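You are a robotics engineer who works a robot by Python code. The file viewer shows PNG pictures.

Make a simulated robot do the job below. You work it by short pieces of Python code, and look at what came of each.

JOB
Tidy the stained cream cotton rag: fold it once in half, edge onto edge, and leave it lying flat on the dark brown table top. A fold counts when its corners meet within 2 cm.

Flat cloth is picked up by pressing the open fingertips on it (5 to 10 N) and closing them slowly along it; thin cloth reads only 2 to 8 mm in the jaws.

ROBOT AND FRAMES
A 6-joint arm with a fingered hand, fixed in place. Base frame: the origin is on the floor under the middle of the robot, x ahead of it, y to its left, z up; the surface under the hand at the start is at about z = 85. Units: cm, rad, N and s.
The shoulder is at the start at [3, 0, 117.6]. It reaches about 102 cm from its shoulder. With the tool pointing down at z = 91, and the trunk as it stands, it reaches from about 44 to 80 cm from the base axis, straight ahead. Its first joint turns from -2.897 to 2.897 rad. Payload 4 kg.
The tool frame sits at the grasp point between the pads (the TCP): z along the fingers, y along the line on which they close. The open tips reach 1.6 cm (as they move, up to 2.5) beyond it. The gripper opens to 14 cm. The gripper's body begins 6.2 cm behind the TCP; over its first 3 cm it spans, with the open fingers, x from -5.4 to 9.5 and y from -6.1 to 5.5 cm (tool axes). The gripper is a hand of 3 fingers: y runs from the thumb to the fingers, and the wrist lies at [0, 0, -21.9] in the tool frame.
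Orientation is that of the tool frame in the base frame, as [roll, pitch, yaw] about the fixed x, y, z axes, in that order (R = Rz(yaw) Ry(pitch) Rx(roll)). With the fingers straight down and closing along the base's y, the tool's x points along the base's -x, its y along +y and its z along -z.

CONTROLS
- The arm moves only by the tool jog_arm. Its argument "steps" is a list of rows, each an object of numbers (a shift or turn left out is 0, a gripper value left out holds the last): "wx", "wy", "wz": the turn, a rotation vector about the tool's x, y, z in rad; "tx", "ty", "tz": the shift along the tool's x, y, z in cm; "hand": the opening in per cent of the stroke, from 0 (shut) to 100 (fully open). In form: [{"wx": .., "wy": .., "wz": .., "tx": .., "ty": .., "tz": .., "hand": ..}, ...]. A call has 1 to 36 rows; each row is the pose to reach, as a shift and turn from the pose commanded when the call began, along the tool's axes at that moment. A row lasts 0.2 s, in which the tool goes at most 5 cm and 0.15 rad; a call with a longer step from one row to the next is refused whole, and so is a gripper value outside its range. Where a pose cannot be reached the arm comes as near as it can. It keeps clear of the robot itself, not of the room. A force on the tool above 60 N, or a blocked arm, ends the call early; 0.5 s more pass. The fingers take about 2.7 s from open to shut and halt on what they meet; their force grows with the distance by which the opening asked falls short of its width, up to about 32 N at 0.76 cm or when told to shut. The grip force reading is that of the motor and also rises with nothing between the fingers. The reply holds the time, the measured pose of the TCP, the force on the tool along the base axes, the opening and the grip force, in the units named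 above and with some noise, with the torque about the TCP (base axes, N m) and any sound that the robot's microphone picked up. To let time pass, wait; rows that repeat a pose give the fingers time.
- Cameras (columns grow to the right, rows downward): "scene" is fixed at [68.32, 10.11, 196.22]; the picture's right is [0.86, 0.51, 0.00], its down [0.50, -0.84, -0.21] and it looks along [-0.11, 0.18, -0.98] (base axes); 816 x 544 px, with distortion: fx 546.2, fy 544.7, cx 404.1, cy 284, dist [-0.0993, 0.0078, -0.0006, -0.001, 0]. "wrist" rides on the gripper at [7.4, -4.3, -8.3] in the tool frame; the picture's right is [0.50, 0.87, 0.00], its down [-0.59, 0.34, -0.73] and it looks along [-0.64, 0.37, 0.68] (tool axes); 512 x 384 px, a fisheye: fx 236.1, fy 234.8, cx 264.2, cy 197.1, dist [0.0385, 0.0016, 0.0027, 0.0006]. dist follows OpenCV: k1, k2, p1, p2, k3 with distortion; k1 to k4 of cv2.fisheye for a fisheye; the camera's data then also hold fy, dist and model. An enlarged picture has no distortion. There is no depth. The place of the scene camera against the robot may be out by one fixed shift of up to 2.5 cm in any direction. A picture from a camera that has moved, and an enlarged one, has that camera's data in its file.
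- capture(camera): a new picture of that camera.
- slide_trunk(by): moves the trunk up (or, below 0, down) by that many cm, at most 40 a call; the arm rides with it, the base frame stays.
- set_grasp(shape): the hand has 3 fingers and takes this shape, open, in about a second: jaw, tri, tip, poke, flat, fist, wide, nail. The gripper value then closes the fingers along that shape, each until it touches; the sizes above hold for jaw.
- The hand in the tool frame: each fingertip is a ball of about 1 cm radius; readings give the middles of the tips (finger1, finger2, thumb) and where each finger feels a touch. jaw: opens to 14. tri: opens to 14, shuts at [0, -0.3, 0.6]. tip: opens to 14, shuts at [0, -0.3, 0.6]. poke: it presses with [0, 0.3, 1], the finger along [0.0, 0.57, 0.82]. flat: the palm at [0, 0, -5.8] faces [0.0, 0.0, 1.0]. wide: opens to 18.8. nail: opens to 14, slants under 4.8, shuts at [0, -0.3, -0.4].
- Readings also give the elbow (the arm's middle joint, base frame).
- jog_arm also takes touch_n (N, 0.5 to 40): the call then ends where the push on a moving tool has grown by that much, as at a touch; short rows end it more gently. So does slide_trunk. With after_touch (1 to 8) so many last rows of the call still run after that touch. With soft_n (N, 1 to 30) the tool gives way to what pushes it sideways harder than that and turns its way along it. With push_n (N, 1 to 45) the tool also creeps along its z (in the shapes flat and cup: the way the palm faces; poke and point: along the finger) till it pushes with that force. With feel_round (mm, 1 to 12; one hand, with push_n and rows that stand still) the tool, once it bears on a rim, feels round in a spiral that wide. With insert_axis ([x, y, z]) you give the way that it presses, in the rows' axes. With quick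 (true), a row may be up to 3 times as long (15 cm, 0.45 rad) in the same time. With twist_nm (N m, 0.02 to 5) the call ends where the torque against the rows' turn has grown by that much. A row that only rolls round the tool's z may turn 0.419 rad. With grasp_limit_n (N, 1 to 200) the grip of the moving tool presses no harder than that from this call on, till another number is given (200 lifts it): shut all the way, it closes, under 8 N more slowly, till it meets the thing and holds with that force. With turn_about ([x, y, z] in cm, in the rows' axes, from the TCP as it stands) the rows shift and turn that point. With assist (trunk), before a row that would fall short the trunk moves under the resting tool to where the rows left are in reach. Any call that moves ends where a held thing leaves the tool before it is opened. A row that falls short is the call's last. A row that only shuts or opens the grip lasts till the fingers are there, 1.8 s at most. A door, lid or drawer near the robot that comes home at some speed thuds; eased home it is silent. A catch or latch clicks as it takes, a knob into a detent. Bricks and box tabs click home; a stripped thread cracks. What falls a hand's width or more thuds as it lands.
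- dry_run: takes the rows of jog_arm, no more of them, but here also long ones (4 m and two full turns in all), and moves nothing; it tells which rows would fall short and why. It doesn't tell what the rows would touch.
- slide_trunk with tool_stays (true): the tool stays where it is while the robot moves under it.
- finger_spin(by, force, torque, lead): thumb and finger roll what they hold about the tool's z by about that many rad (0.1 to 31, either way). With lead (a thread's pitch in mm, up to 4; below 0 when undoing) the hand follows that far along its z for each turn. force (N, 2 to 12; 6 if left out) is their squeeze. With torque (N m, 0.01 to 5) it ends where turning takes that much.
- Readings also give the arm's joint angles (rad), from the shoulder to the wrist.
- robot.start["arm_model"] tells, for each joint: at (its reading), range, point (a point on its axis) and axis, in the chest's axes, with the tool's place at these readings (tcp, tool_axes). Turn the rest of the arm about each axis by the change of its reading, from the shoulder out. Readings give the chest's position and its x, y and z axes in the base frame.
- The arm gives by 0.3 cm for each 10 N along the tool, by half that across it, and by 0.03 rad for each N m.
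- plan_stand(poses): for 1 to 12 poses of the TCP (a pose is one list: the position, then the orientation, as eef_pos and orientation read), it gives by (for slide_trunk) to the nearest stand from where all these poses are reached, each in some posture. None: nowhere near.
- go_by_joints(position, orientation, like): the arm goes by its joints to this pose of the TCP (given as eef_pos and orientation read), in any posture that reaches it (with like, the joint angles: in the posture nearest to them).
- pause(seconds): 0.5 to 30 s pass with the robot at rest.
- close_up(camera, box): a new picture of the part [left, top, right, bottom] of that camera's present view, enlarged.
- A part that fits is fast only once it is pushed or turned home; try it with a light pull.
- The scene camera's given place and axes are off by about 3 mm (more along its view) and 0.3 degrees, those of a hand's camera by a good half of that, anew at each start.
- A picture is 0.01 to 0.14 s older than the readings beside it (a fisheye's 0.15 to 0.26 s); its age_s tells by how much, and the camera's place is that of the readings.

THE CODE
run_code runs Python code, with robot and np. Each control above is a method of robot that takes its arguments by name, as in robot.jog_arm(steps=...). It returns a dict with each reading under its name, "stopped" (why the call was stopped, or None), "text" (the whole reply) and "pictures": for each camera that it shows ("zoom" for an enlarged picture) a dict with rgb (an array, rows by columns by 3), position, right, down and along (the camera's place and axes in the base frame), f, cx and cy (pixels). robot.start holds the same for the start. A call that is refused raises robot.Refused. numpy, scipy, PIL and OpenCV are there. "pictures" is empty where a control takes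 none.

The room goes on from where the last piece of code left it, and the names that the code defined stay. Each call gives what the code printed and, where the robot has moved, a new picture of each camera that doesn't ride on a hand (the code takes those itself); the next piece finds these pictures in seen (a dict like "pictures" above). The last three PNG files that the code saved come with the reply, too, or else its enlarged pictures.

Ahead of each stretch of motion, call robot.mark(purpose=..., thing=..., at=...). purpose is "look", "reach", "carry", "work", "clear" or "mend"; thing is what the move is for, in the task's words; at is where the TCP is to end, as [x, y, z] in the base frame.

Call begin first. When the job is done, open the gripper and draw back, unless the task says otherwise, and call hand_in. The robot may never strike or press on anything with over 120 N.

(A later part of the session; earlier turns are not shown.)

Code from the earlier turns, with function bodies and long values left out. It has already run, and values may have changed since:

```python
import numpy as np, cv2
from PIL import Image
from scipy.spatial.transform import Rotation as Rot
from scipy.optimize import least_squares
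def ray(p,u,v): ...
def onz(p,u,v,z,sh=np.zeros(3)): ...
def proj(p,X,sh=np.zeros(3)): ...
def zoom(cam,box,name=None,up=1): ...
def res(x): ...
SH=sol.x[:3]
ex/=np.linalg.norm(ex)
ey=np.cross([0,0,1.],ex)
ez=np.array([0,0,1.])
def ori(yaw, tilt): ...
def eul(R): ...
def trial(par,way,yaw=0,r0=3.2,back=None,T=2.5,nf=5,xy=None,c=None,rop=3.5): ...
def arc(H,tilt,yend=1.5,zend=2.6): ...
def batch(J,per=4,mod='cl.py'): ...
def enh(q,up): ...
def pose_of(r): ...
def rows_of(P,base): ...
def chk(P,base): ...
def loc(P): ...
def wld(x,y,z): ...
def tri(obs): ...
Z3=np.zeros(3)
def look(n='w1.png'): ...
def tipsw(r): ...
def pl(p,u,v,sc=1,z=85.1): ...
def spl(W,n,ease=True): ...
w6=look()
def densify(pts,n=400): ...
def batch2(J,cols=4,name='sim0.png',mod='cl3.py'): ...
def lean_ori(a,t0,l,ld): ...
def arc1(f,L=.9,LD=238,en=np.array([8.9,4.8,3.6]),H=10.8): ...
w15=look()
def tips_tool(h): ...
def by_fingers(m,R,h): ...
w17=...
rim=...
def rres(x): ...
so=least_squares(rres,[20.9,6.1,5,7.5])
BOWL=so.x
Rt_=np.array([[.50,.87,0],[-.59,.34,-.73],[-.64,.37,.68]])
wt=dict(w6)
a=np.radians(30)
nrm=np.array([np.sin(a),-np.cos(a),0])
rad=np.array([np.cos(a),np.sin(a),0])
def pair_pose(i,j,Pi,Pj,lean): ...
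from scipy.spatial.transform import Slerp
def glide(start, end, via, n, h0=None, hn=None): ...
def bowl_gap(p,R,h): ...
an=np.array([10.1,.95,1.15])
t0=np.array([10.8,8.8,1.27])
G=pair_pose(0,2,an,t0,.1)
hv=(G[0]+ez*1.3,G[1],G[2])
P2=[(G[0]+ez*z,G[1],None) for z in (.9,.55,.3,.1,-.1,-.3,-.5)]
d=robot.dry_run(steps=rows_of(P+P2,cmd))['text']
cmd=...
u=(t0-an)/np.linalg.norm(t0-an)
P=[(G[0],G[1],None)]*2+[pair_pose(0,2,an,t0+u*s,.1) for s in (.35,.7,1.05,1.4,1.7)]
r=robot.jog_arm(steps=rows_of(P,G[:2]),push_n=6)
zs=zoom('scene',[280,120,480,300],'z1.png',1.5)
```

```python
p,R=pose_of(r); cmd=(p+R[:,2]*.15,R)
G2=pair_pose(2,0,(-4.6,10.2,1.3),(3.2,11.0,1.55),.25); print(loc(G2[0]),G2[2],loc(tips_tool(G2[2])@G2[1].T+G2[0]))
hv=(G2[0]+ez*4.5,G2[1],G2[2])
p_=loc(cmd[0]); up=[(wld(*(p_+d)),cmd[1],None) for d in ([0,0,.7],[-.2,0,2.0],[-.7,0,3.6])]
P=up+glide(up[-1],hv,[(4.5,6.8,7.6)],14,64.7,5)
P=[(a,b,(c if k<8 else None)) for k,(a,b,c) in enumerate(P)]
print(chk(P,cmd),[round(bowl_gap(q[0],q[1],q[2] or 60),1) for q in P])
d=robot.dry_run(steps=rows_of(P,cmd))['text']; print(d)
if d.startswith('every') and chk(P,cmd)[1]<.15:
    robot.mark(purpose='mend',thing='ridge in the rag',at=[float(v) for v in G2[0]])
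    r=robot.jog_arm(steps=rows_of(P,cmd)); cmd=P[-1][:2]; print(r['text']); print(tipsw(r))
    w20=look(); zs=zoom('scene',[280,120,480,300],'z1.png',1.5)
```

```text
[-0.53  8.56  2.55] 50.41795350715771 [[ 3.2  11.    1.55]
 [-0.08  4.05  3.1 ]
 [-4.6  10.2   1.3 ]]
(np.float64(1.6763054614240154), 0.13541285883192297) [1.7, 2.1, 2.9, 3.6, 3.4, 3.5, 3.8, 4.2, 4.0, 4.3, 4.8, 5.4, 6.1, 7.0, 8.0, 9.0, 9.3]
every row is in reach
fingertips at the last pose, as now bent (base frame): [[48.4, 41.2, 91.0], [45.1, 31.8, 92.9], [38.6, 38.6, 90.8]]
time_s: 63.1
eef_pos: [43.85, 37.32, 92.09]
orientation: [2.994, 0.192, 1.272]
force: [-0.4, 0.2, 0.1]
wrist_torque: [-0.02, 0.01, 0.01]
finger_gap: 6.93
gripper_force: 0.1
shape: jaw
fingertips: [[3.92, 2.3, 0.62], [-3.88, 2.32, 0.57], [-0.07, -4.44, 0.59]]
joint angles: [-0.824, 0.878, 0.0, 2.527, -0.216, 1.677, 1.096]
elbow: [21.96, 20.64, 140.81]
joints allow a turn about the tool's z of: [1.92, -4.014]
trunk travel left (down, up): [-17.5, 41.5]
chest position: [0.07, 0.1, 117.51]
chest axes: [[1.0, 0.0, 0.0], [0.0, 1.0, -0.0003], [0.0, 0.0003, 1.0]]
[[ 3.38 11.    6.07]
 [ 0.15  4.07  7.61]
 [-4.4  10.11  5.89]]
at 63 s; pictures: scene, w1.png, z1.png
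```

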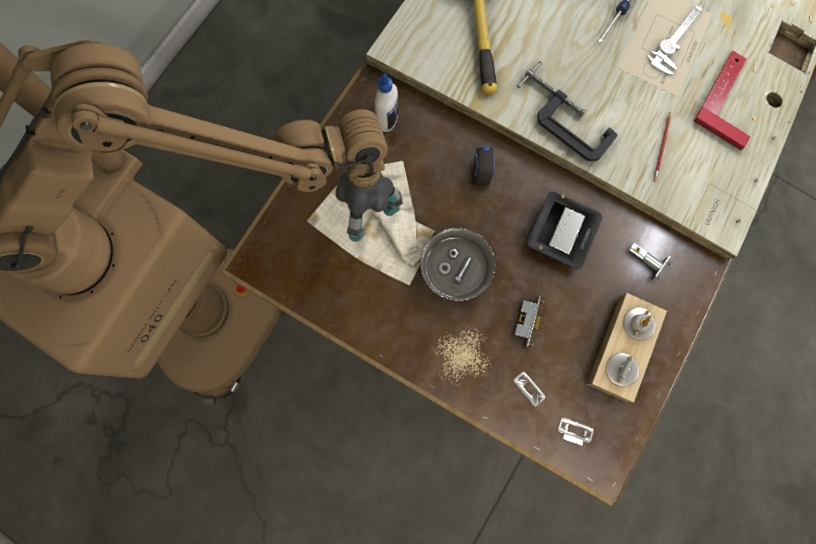

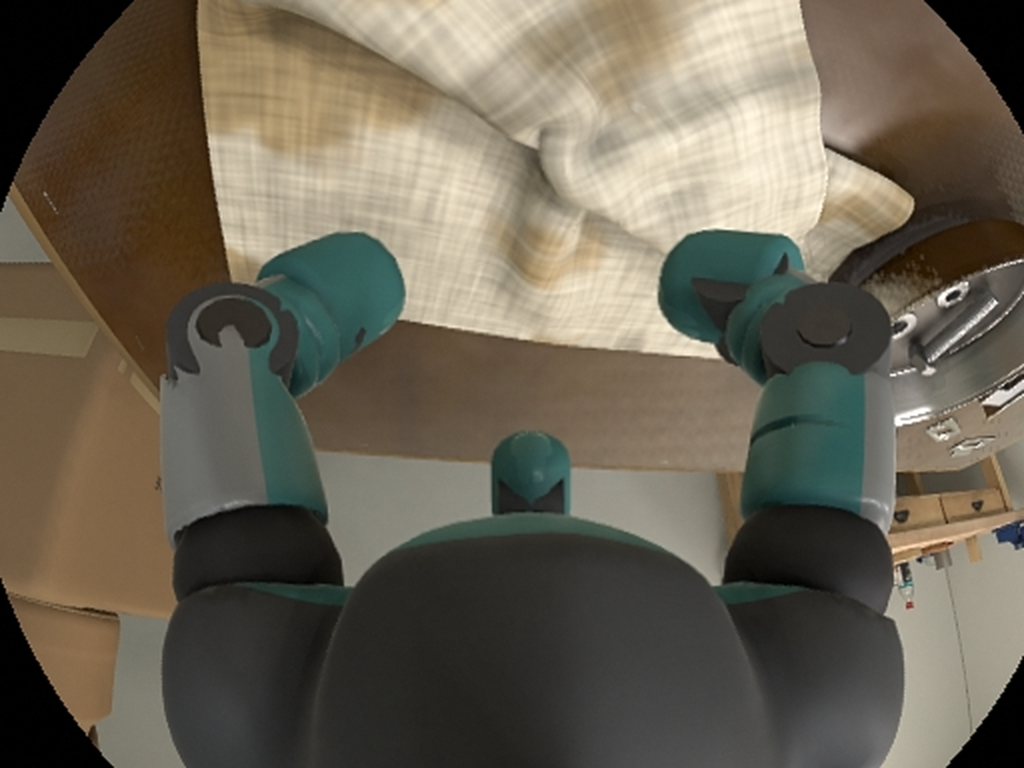

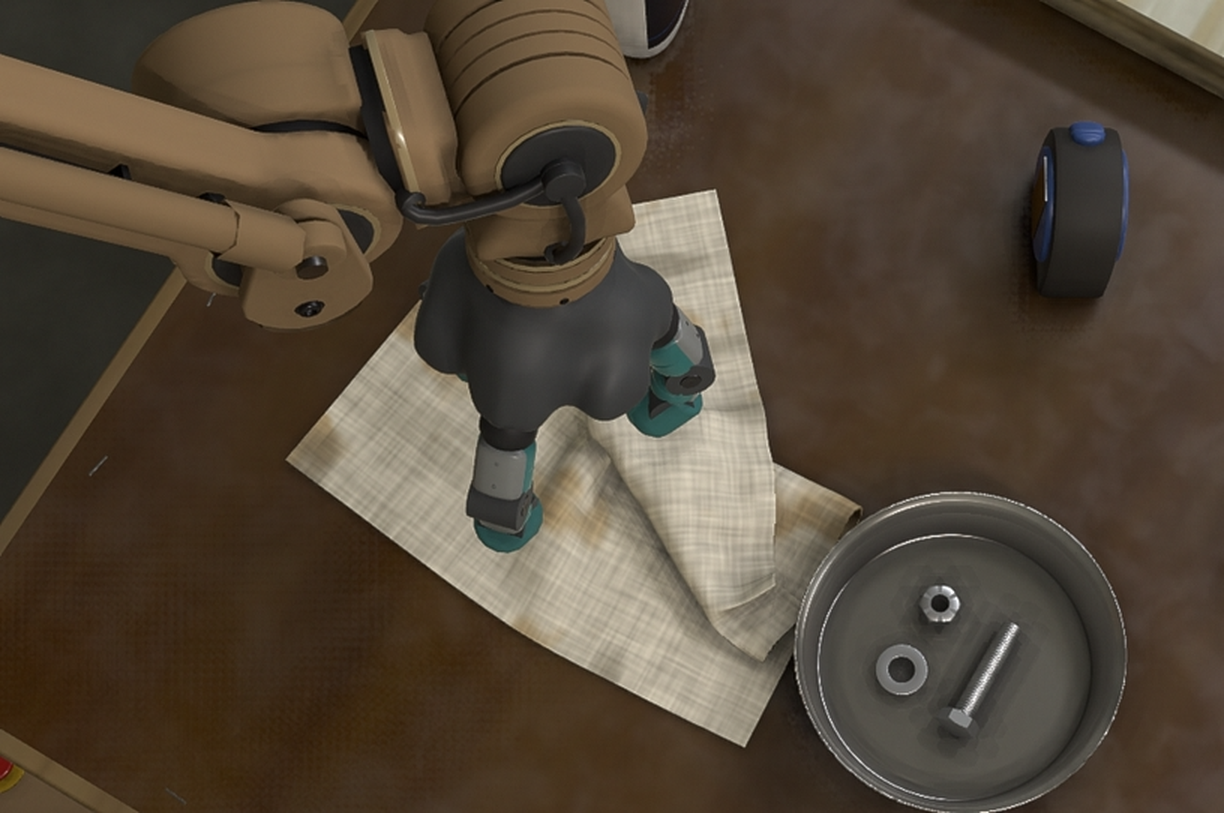

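```python
zs2=zoom('scene',[365,205,450,290],'z1.png',1.6); zw=zoom('wrist',[150,0,400,170],'z2.png',2)
for nm,uv in dict(A=(286,460),b1=(400,545),b2=(500,622),b3=(620,684),B=(745,746),E=(861,509),E2=(775,463),kink=(763,660),kink2=(722,635),pleat=(775,583),D=(716,190),l=(415,305)).items():
    print(nm,pl(zs,*uv,1.5)[:2],pl(zs,*uv,1.5,85.7)[:2])
for nm,uv in dict(knot=(545,150),h0=(300,15),h1=(420,75),h2=(500,130),h3=(600,215),h4=(660,250),l1=(198,20),l2=(210,150),l3=(230,275),ridge=(545,215)).items():
    print(nm,pl(w20,*uv,2)[:2],pl(w20,*uv,2,86.5)[:2])
```

```text
A [-12.53   3.65] [-12.35   3.51]
b1 [-5.71  1.92] [-5.56  1.79]
b2 [0.24 0.32] [0.35 0.19]
b3 [ 6.69 -0.23] [ 6.77 -0.35]
B [13.29 -0.68] [13.33 -0.8 ]
E [13.89 12.19] [13.93 12.  ]
E2 [ 9.21 12.71] [ 9.27 12.52]
kink [12.45  3.48] [12.5   3.34]
kink2 [10.19  3.85] [10.25  3.7 ]
pleat [11.52  7.18] [11.57  7.02]
D [ 1.08 24.59] [ 1.18 24.33]
l [-10.1  13.3] [-9.93 13.1 ]
knot [ 0.08 10.89] [-0.11 11.74]
h0 [-6.77 15.16] [-6.22 15.55]
h1 [-3.65 13.22] [-3.43 13.81]
h2 [-1.34 11.49] [-1.37 12.27]
h3 [2.33 8.46] [1.91 9.57]
h4 [5.03 7.08] [4.31 8.34]
l1 [-9.75 15.48] [-8.88 15.83]
l2 [-10.8   11.15] [-9.81 11.97]
l3 [-12.39   5.07] [-11.23   6.54]
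ridge [0.42 8.26] [0.2  9.38]
at 63 s; pictures: z1.png, z2.png
```

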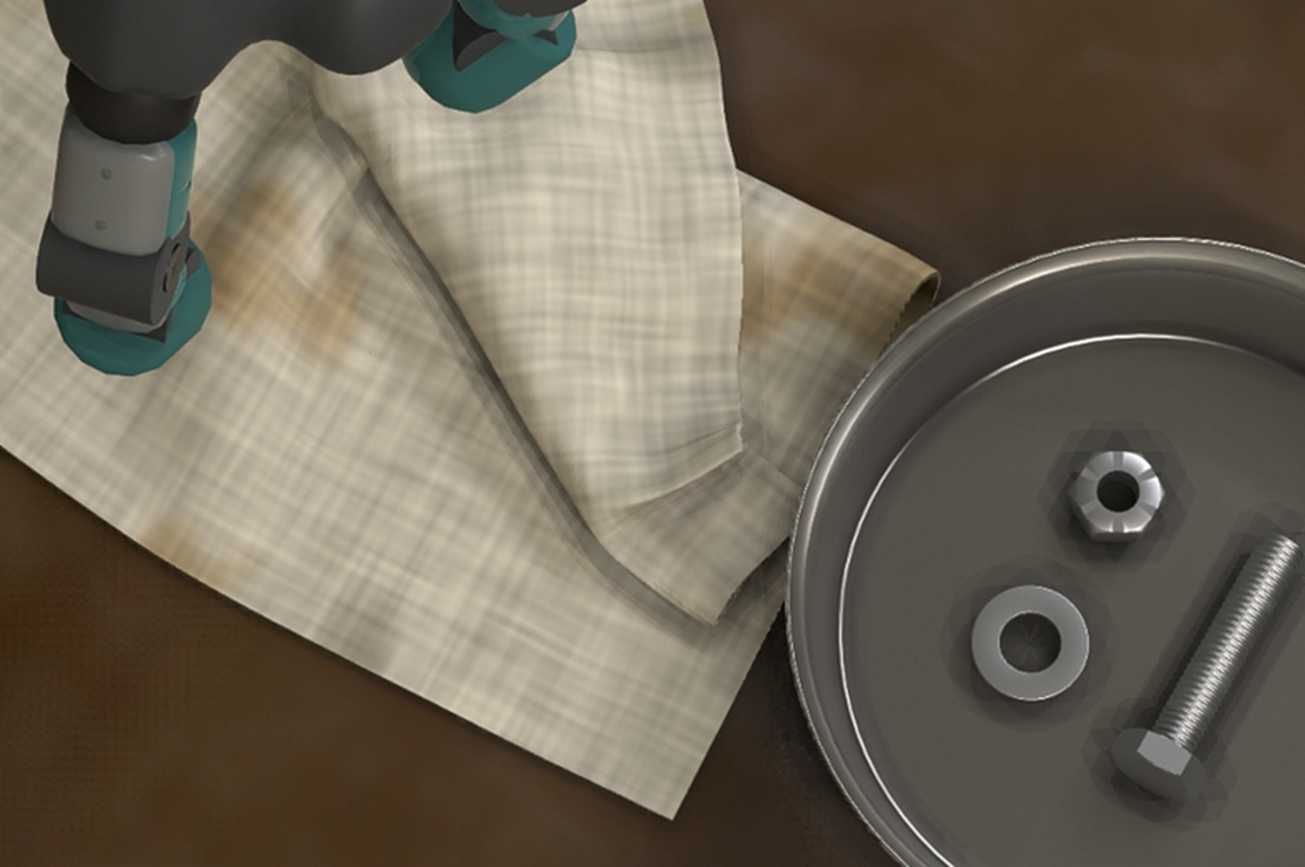

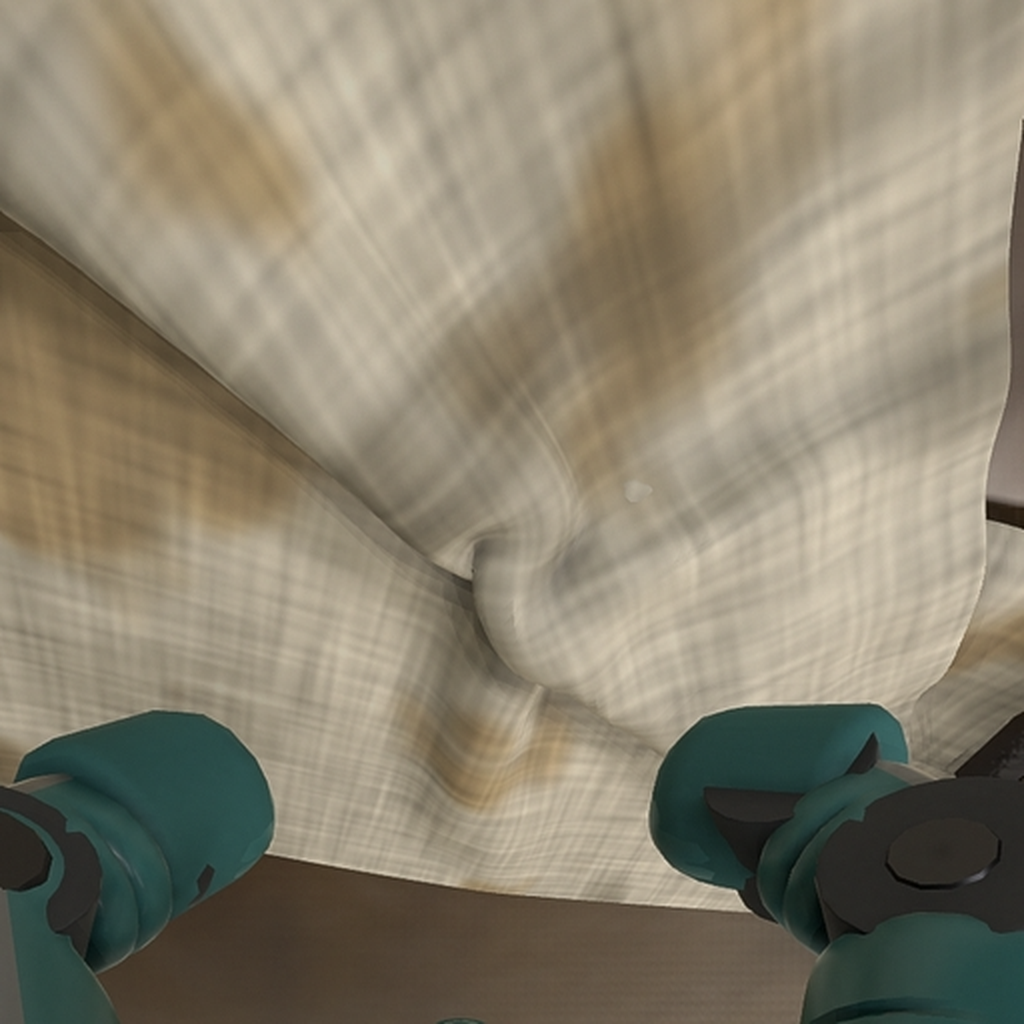

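```python
t2=np.array([-4.5,10.3,1.3]); a2=np.array([3.3,11.1,1.53]); G2=pair_pose(2,0,t2,a2,.25)
P=[(G2[0]+ez*z,G2[1],None) for z in (4,3.5,3,2.5,2,1.5,1,.6,.3,.1,-.1,-.3,-.5)]
r=robot.jog_arm(steps=rows_of(P,cmd),touch_n=3); print(r['text']); print(tipsw(r))
if r['stopped'] and tipsw(r)[2,2]<1.8:
    u=(t2-a2)/np.linalg.norm(t2-a2); u[2]=0
    P=[(G2[0],G2[1],None)]*2+[pair_pose(2,0,t2+u*s,a2,.25) for s in (.4,.8,1.2,1.6,2.0)]
    r=robot.jog_arm(steps=rows_of(P,G2[:2]),push_n=7); print(r['text']); print(tipsw(r))
w21=look(); zs=zoom('scene',[280,120,480,300],'z1.png',1.5)
```

```text
time_s: 66.2
eef_pos: [43.86, 37.29, 87.45]
orientation: [2.996, 0.191, 1.27]
force: [0.0, -0.8, 1.6]
wrist_torque: [0.01, 0.04, 0.02]
finger_gap: 6.98
gripper_force: 0.1
shape: jaw
fingertips: [[3.93, 2.28, 0.44], [-3.88, 2.32, 0.57], [-0.01, -4.51, 0.48]]
touch: [-, -, [0.61, -4.85, 1.79]]
joint angles: [-0.826, 0.984, 0.0, 2.606, -0.215, 1.679, 1.1]
elbow: [23.56, 22.32, 137.66]
joints allow a turn about the tool's z of: [1.745, -4.014]
trunk travel left (down, up): [-17.5, 41.5]
chest position: [0.09, 0.08, 117.51]
chest axes: [[1.0, 0.0, -0.0002], [0.0, 1.0, -0.0002], [0.0002, 0.0002, 1.0]]
stopped in row 13: the force on the tool changed by as much as was asked; the commanded pose now lies on the row's line, as far along as the tool got
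[[ 3.36 11.02  1.6 ]
 [ 0.14  4.04  2.96]
 [-4.44 10.2   1.34]]
time_s: 68.0
eef_pos: [43.03, 36.49, 87.63]
orientation: [3.007, 0.198, 1.268]
force: [3.4, -0.4, 9.1]
wrist_torque: [0.15, 0.43, -0.03]
finger_gap: 9.54
gripper_force: 0.0
shape: jaw
fingertips: [[4.92, 2.73, 0.51], [-4.89, 2.73, 0.61], [0.01, -5.99, 0.45]]
touch: [-, -, [0.67, -6.59, 1.63]]
joint angles: [-0.822, 0.972, 0.0, 2.627, -0.208, 1.689, 1.1]
elbow: [23.38, 21.95, 137.92]
joints allow a turn about the tool's z of: [1.92, -4.014]
trunk travel left (down, up): [-17.5, 41.5]
chest position: [0.13, -0.07, 117.48]
chest axes: [[1.0, -0.0002, -0.0001], [0.0002, 1.0, 0.0002], [0.0001, -0.0002, 1.0]]
[[ 3.26 11.01  1.53]
 [-0.85  2.29  3.36]
 [-6.71 10.15  1.4 ]]
at 69 s; pictures: scene, w1.png, z1.png
```

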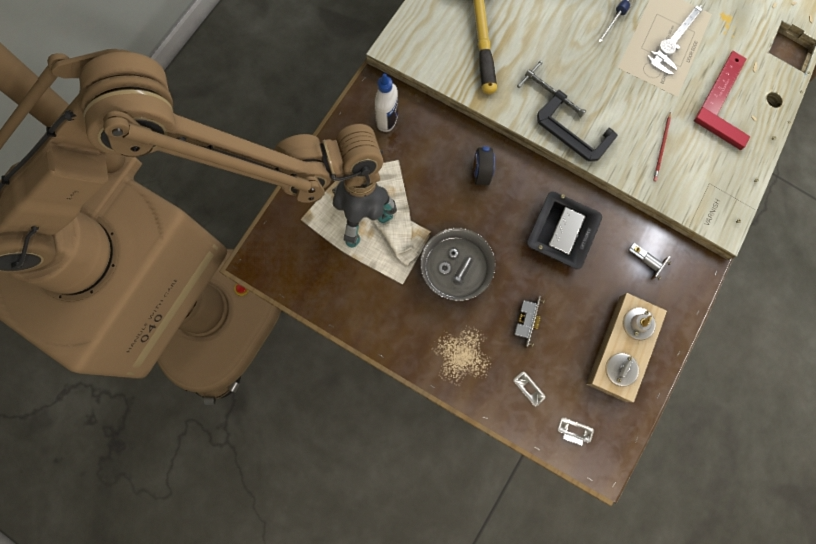

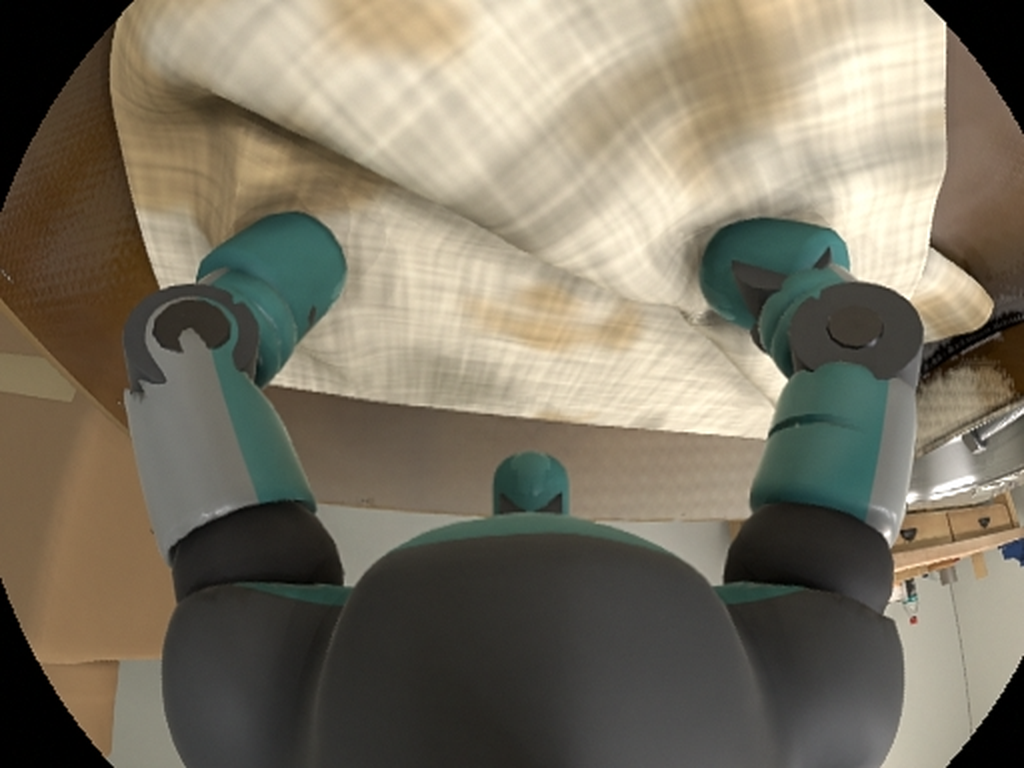

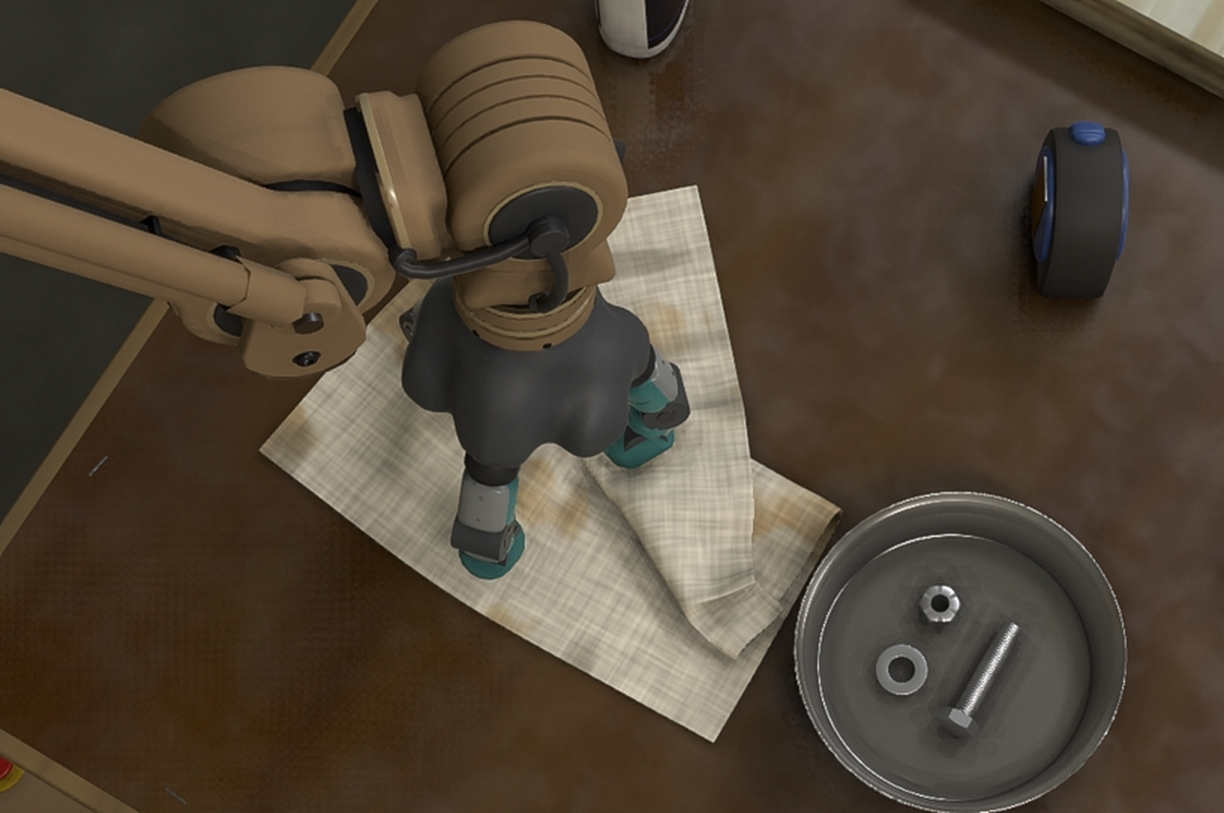

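```python
for nm,uv in dict(A=(259,450),b1=(400,555),b2=(520,637),B=(714,742),E=(841,509),E2=(752,460),kink=(738,657),pleat=(754,580),D=(696,185),f1=(712,260),f2=(728,335),f3=(745,405),s=(630,198),l=(410,283)).items():
    print(nm,pl(zs,*uv,1.5)[:2])
print([pl(w21,u,v,2,85.2)[:2] for u,v in ((112,60),(130,180),(160,285),(945,30),(945,160),(928,250))])
en=(-8.7,3.8,3.0)
for LD in (255,270,285,300):
    print(LD,[(l,robot.plan_stand(poses=[[float(a) for a in list(wld(*en))+eul(lean_ori(np.radians(111),0,l,np.radians(LD)))]])['text'][4:]) for l in (.2,.4,.6,.8,.9,1.,1.1,1.2)])
```

```text
A [-13.95   3.6 ]
b1 [-5.5   1.47]
b2 [1.41 0.02]
B [11.87 -1.07]
E [13.01 11.81]
E2 [ 8.13 12.41]
kink [11.31  3.15]
pleat [10.54  6.93]
D [ 0.06 24.44]
f1 [ 2.34 21.12]
f2 [ 4.58 17.84]
f3 [ 6.73 14.85]
s [-2.66 22.54]
l [-10.8   14.24]
[array([-9.84, 15.54]), array([-10.91,  12.6 ]), array([-12.09,   8.81]), array([ 5.89, 17.59]), array([ 8.12, 14.95]), array([10.04, 12.2 ])]
255 [(0.2, '-10.0'), (0.4, '-10.0'), (0.6, '-10.0'), (0.8, 'None'), (0.9, 'None'), (1.0, 'None'), (1.1, 'None'), (1.2, 'None')]
270 [(0.2, '-10.0'), (0.4, '-10.0'), (0.6, '-10.0'), (0.8, 'None'), (0.9, 'None'), (1.0, 'None'), (1.1, 'None'), (1.2, 'None')]
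285 [(0.2, '0.0'), (0.4, '-10.0'), (0.6, '-10.0'), (0.8, '-10.0'), (0.9, '-10.0'), (1.0, 'None'), (1.1, 'None'), (1.2, 'None')]
300 [(0.2, '0.0'), (0.4, '0.0'), (0.6, '-10.0'), (0.8, '-10.0'), (0.9, '-10.0'), (1.0, '-10.0'), (1.1, '-10.0'), (1.2, '-10.0')]
at 70 s; pictures: scene
```

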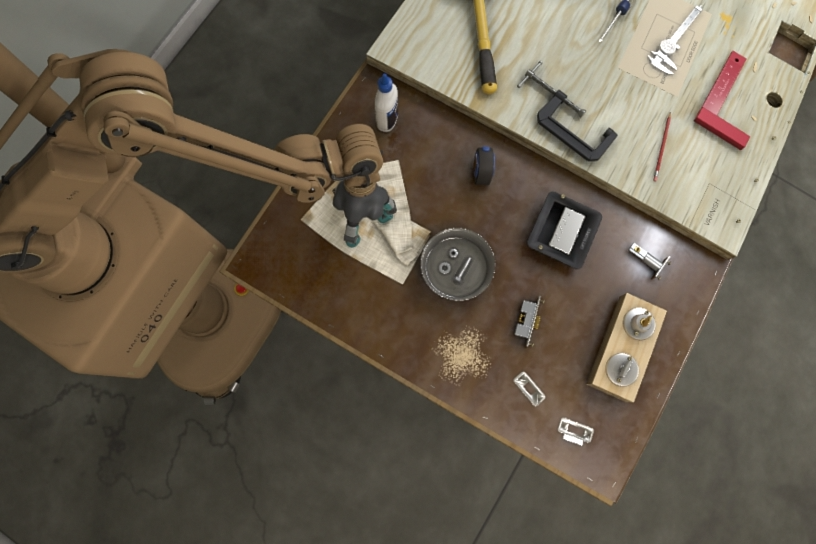

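```python
p,R=pose_of(r); cmd=(p+R[:,2]*.25,R)
G3=pair_pose(1,0,(10.9,5.9,1.6),(11.3,9.9,1.45),.12); print(loc(G3[0]),G3[2],loc(tips_tool(G3[2])@G3[1].T+G3[0]),bowl_gap(*G3))
hv=(G3[0]+ez*3.5-ex*.6,G3[1],G3[2])
p_=loc(cmd[0]); up=[(wld(*(p_+d)),cmd[1],None) for d in ([0,0,.8],[.3,0,2.1])]
P=up+glide(up[-1],hv,[(1.5,7.8,6.6),(6,7.9,6.8)],9,66,7)
P=[(a,b,(c if k<9 else None)) for k,(a,b,c) in enumerate(P)]
print(chk(P,cmd),[round(bowl_gap(q[0],q[1],q[2] or (66 if k<2 else 20)),1) for k,q in enumerate(P)])
d=robot.dry_run(steps=rows_of(P,cmd))['text']; print(d)
if d.startswith('every'):
    robot.mark(purpose='mend',thing='turned-back right corner of the rag',at=[float(v) for v in G3[0]])
    r=robot.jog_arm(steps=rows_of(P,cmd)); cmd=P[-1][:2]; print(r['text']); print(tipsw(r))
    w22=look(); zs=zoom('scene',[280,120,480,300],'z1.png',1.5)
```

```text
[10.02  8.03  2.24] 18.893350501227133 [[11.3   9.9   1.45]
 [10.9   5.9   1.6 ]
 [ 7.66  8.26  1.94]] 0.6357299117264241
(np.float64(1.6357631926892477), 0.053926303194506565) [8.6, 8.6, 8.7, 8.6, 8.1, 7.2, 6.1, 5.0, 4.0, 3.0, 2.1]
every row is in reach
fingertips at the last pose, as now bent (base frame): [[55.6, 42.0, 89.8], [55.9, 34.5, 90.1], [48.6, 38.0, 90.8]]
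time_s: 72.2
eef_pos: [53.66, 38.23, 90.74]
orientation: [-3.024, 0.037, 1.614]
force: [-0.7, 0.3, -1.0]
wrist_torque: [0.0, -0.01, -0.02]
finger_gap: 2.95
gripper_force: 7.7
shape: jaw
fingertips: [[1.94, 1.08, 0.45], [-1.88, 1.07, 0.39], [0.02, -2.33, 0.35]]
joint angles: [-0.634, 1.052, 0.0, 2.328, 0.037, 1.689, 0.597]
elbow: [28.28, 18.55, 135.84]
joints allow a turn about the tool's z of: [2.269, -3.491]
trunk travel left (down, up): [-17.5, 41.5]
chest position: [0.17, -0.03, 117.48]
chest axes: [[1.0, 0.0, -0.0004], [0.0, 1.0, -0.0002], [0.0004, 0.0002, 1.0]]
[[10.67  9.92  5.1 ]
 [10.3   6.12  5.3 ]
 [ 7.13  8.35  5.67]]
at 72 s; pictures: scene, w1.png, z1.png
```

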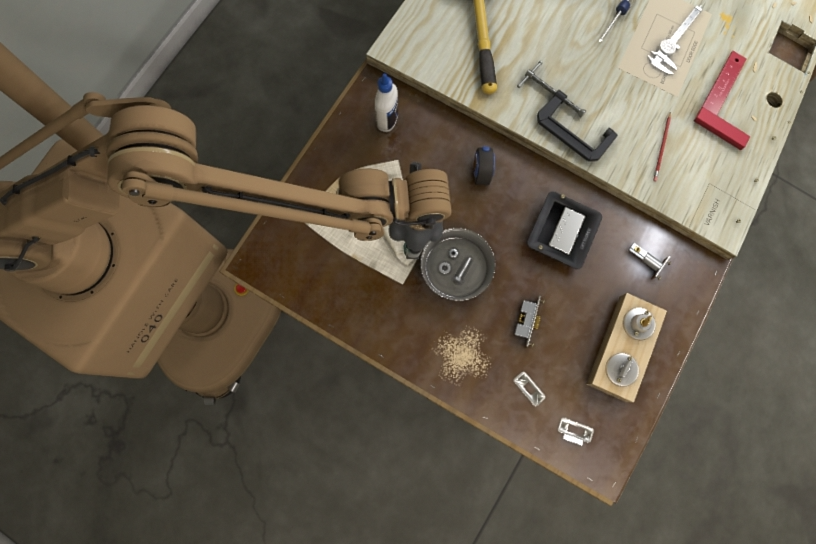

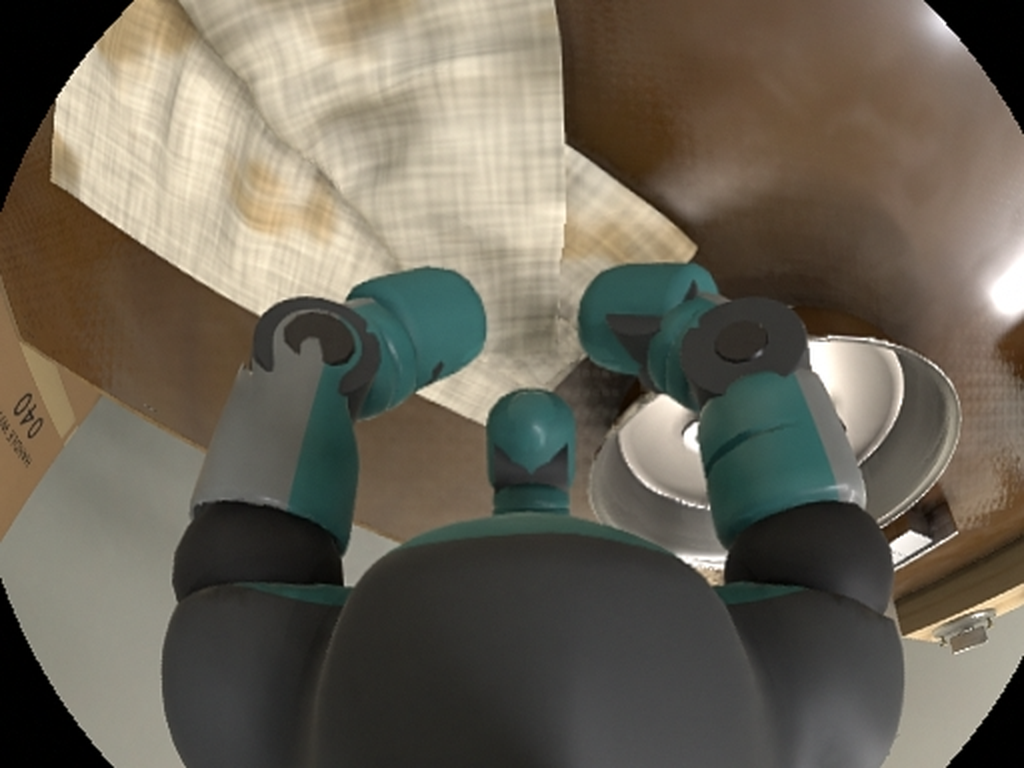

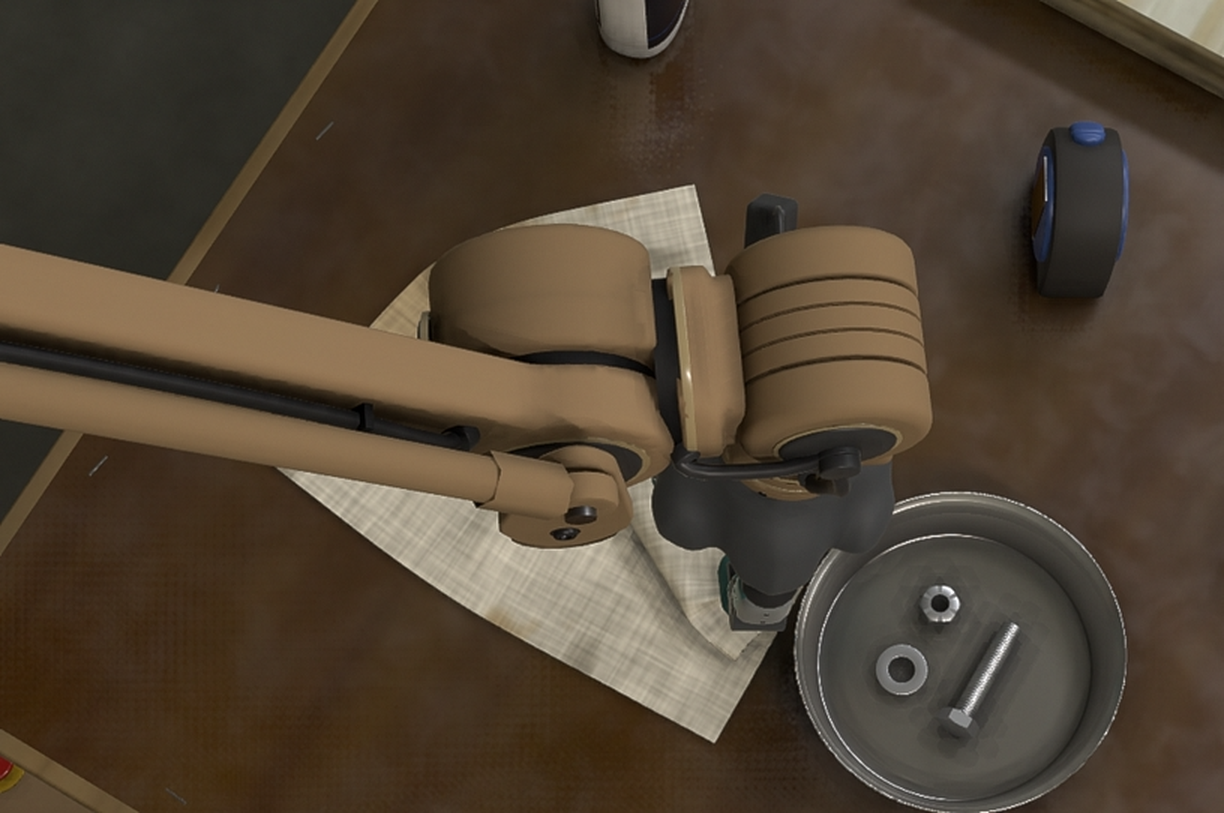

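```python
w23=look('w23.png')
zs=zoom('scene',[280,120,480,300],'z1.png',1.5)
zw=zoom('wrist',[200,100,360,240],'z2.png',1.5)
print(cmd)
```

```text
(array([53.63, 38.15, 90.74]), array([[-0.04,  0.99, -0.12],
       [ 1.  ,  0.03, -0.04],
       [-0.04, -0.12, -0.99]]))
at 72 s; pictures: w23.png, z1.png, z2.png
```

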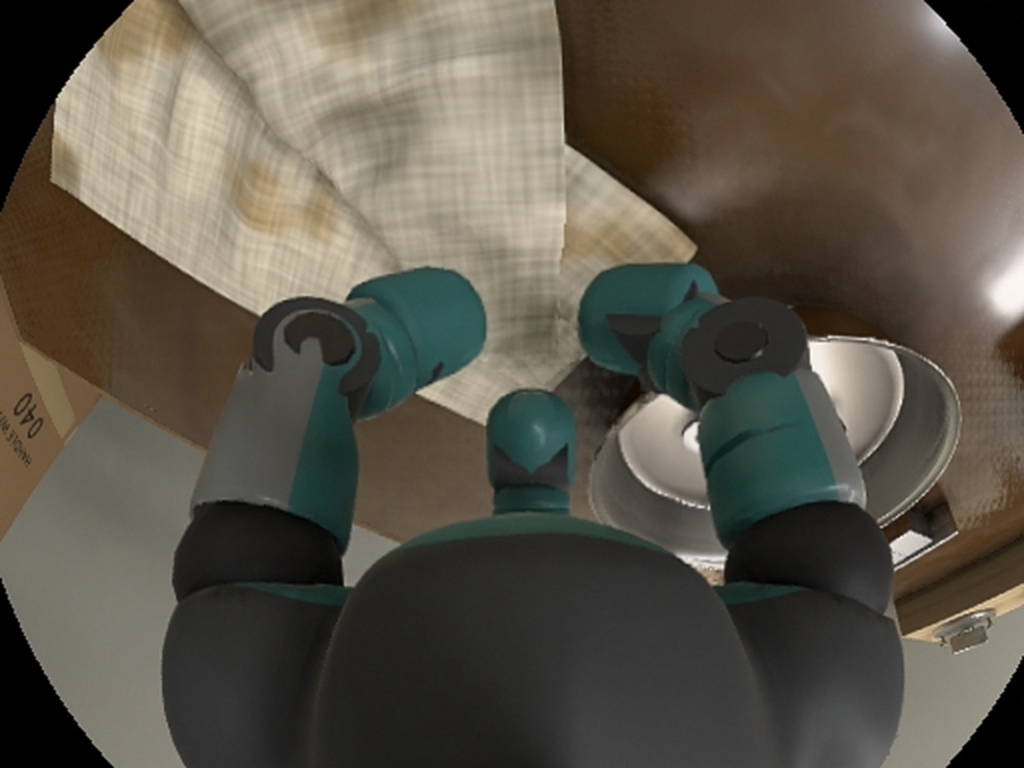

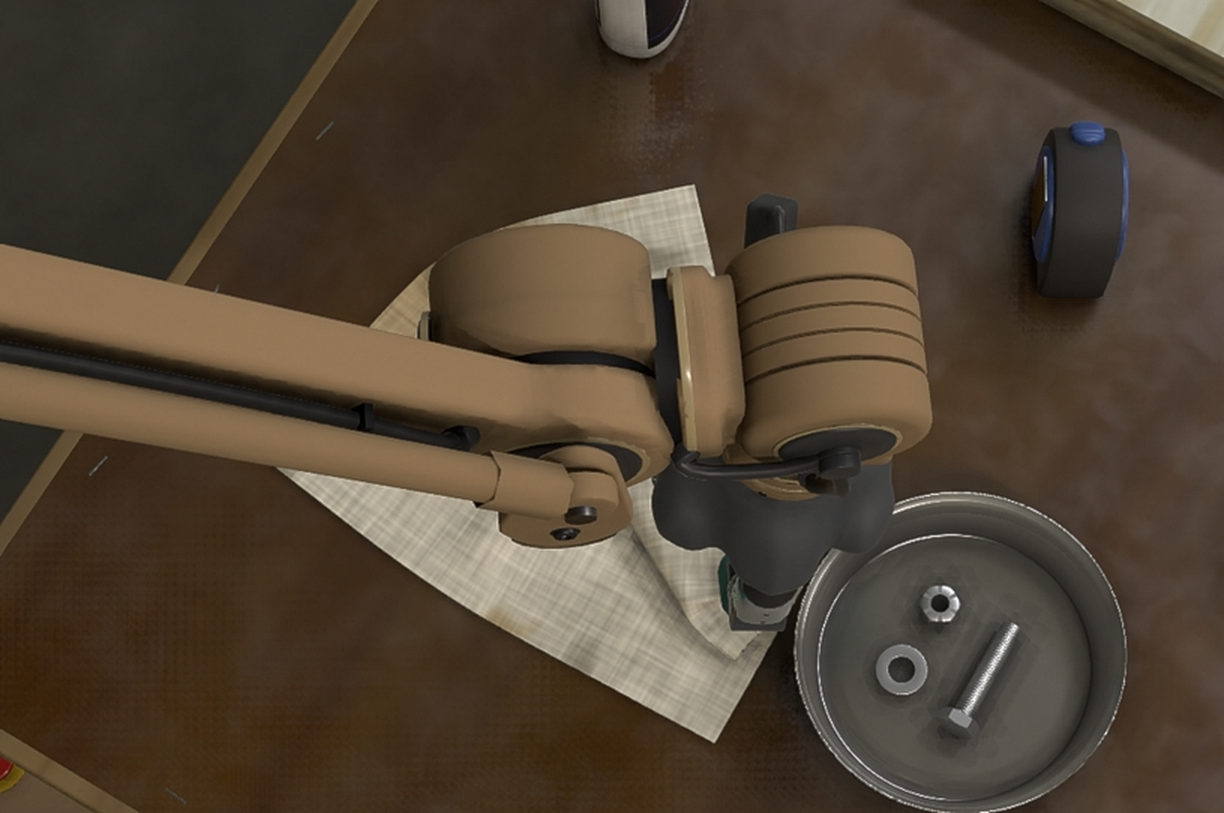

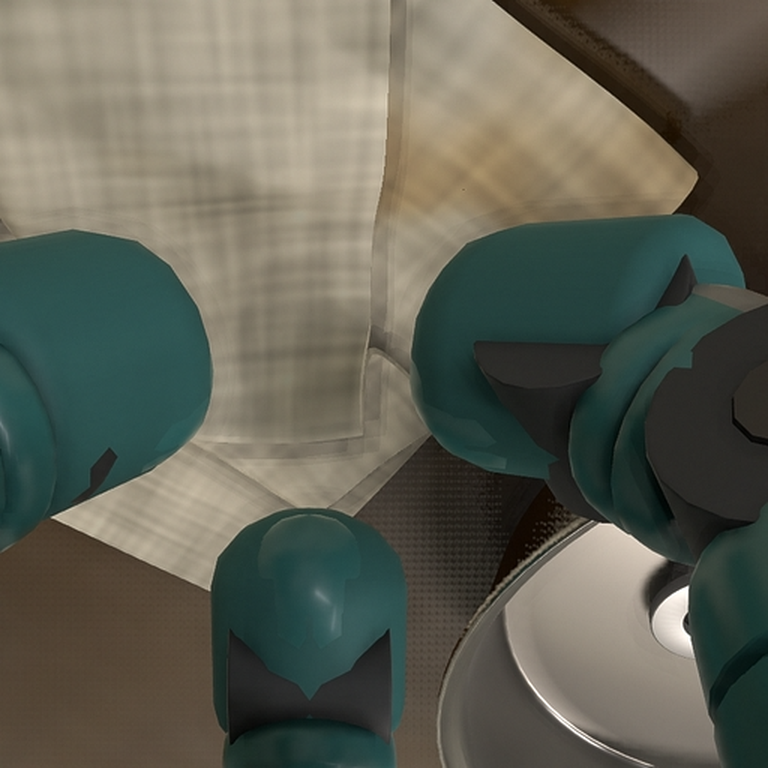

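```python
zw2=zoom('wrist',[236,140,316,220],'z2.png',2)
im=np.array(Image.open('z2.png')).astype(float)
im=np.clip((im-70)*2.0,0,255).astype(np.uint8); Image.fromarray(im).save('z3.png')
print(zw2['rgb'].shape)
for n,(u,v) in dict(wing_end=(363,437),pleat_top=(372,348),hem_r=(412,378),wing_l=(205,441),kink=(320,510),edge_r=(428,438),E=(697,178),far=(388,100)).items():
    print(n,pl(zw,u,v,1.5,85.4).round(2),pl(zw,u,v,1.5,85.8).round(2))
```

```text
(512, 512, 3)
wing_end [11.38  4.93  0.4 ] [11.26  5.26  0.8 ]
pleat_top [10.65  6.71  0.4 ] [10.55  6.98  0.8 ]
hem_r [11.51  6.5   0.4 ] [11.38  6.77  0.8 ]
wing_l [8.95 3.4  0.4 ] [8.89 3.76 0.8 ]
kink [11.5   2.89  0.4 ] [11.37  3.27  0.8 ]
edge_r [12.38  5.49  0.4 ] [12.22  5.79  0.8 ]
E [13.24 11.42  0.4 ] [13.06 11.55  0.8 ]
far [ 8.99 10.43  0.4 ] [ 8.93 10.6   0.8 ]
at 72 s; pictures: z2.png, z3.png
```

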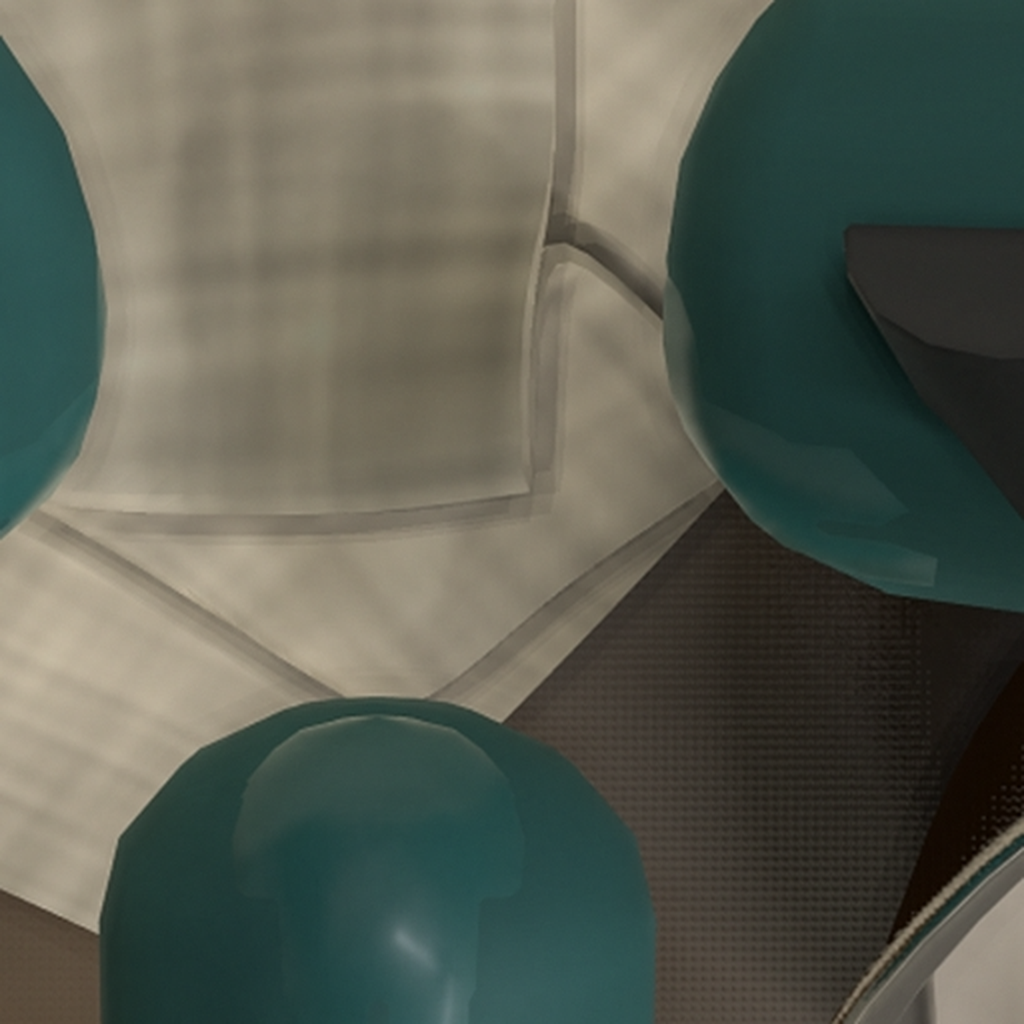

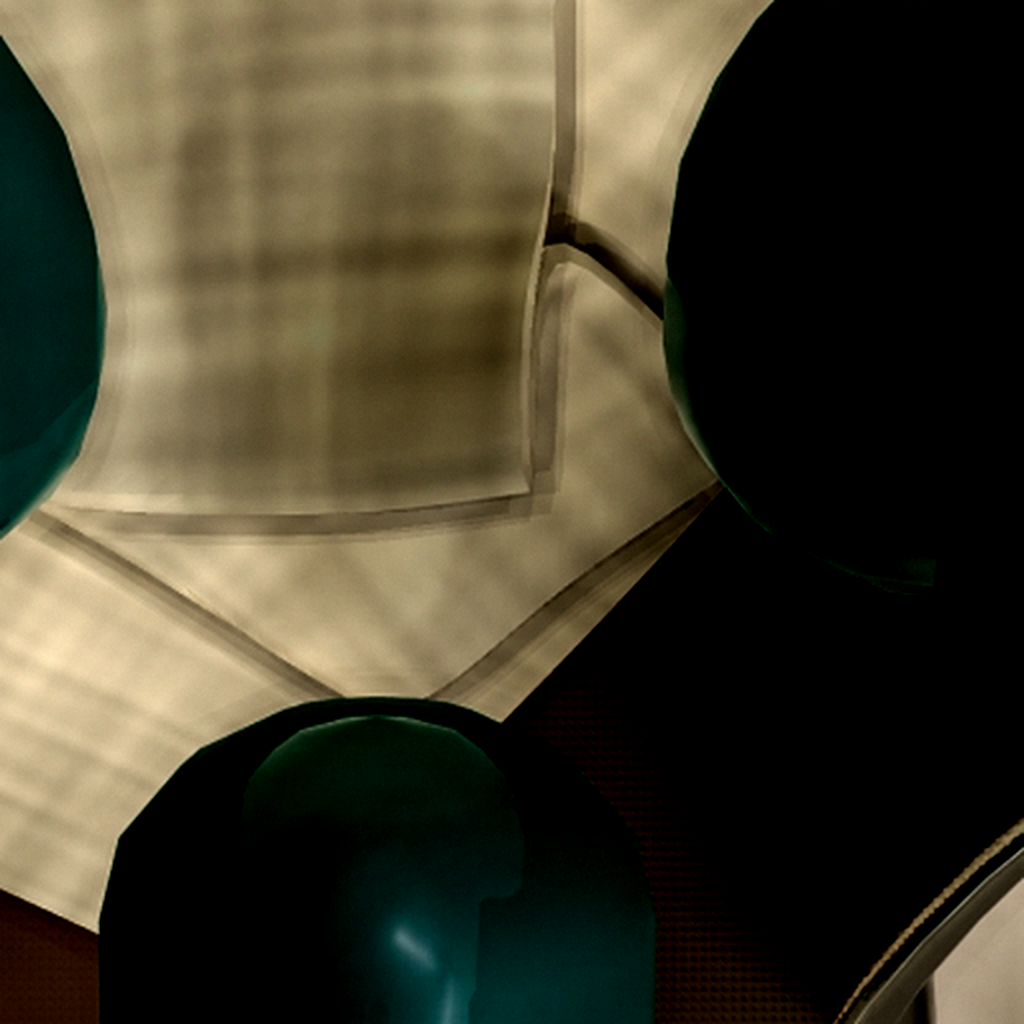

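```python
from PIL import ImageDraw
def topview(p,z=0.3,box=(-19,-5,17,28),s=28,name=None,gain=1.5):
    xs=np.arange(box[0],box[2],1/s); ys=np.arange(box[3],box[1],-1/s); X,Y=np.meshgrid(xs,ys)
    O=wld(0,0,z); P=O+X.reshape(-1,1)*ex+Y.reshape(-1,1)*ey
    sh=SH if p['position'][2]>150 else Z3
    uv=proj(p,P,sh).reshape(X.shape+(2,)).astype(np.float32)
    ok=((P-np.array(p['position'])-sh)@p['along']>0.3).reshape(X.shape)
    im=cv2.remap(p['rgb'],uv[...,0],uv[...,1],cv2.INTER_CUBIC); im[~ok]=0
    im=np.clip((im.astype(float)-128)*gain+110,0,255).astype(np.uint8)
    I=Image.fromarray(im); d=ImageDraw.Draw(I)
    for x in range(-20,21,5):
        for y in range(-5,31,5):
            u,v=(x-box[0])*s,(box[3]-y)*s; d.line([u-4,v,u+4,v],fill=(255,0,0)); d.line([u,v-4,u,v+4],fill=(255,0,0)); d.text((u+3,v+2),f'{x},{y}',fill=(0,90,255))
    if name: I.save(name)
    return I
topview(w23,name='t1.png'); topview(w21,name='t2.png'); topview(w20,name='t3.png')
```

```text
at 72 s; pictures: t1.png, t2.png, t3.png
```

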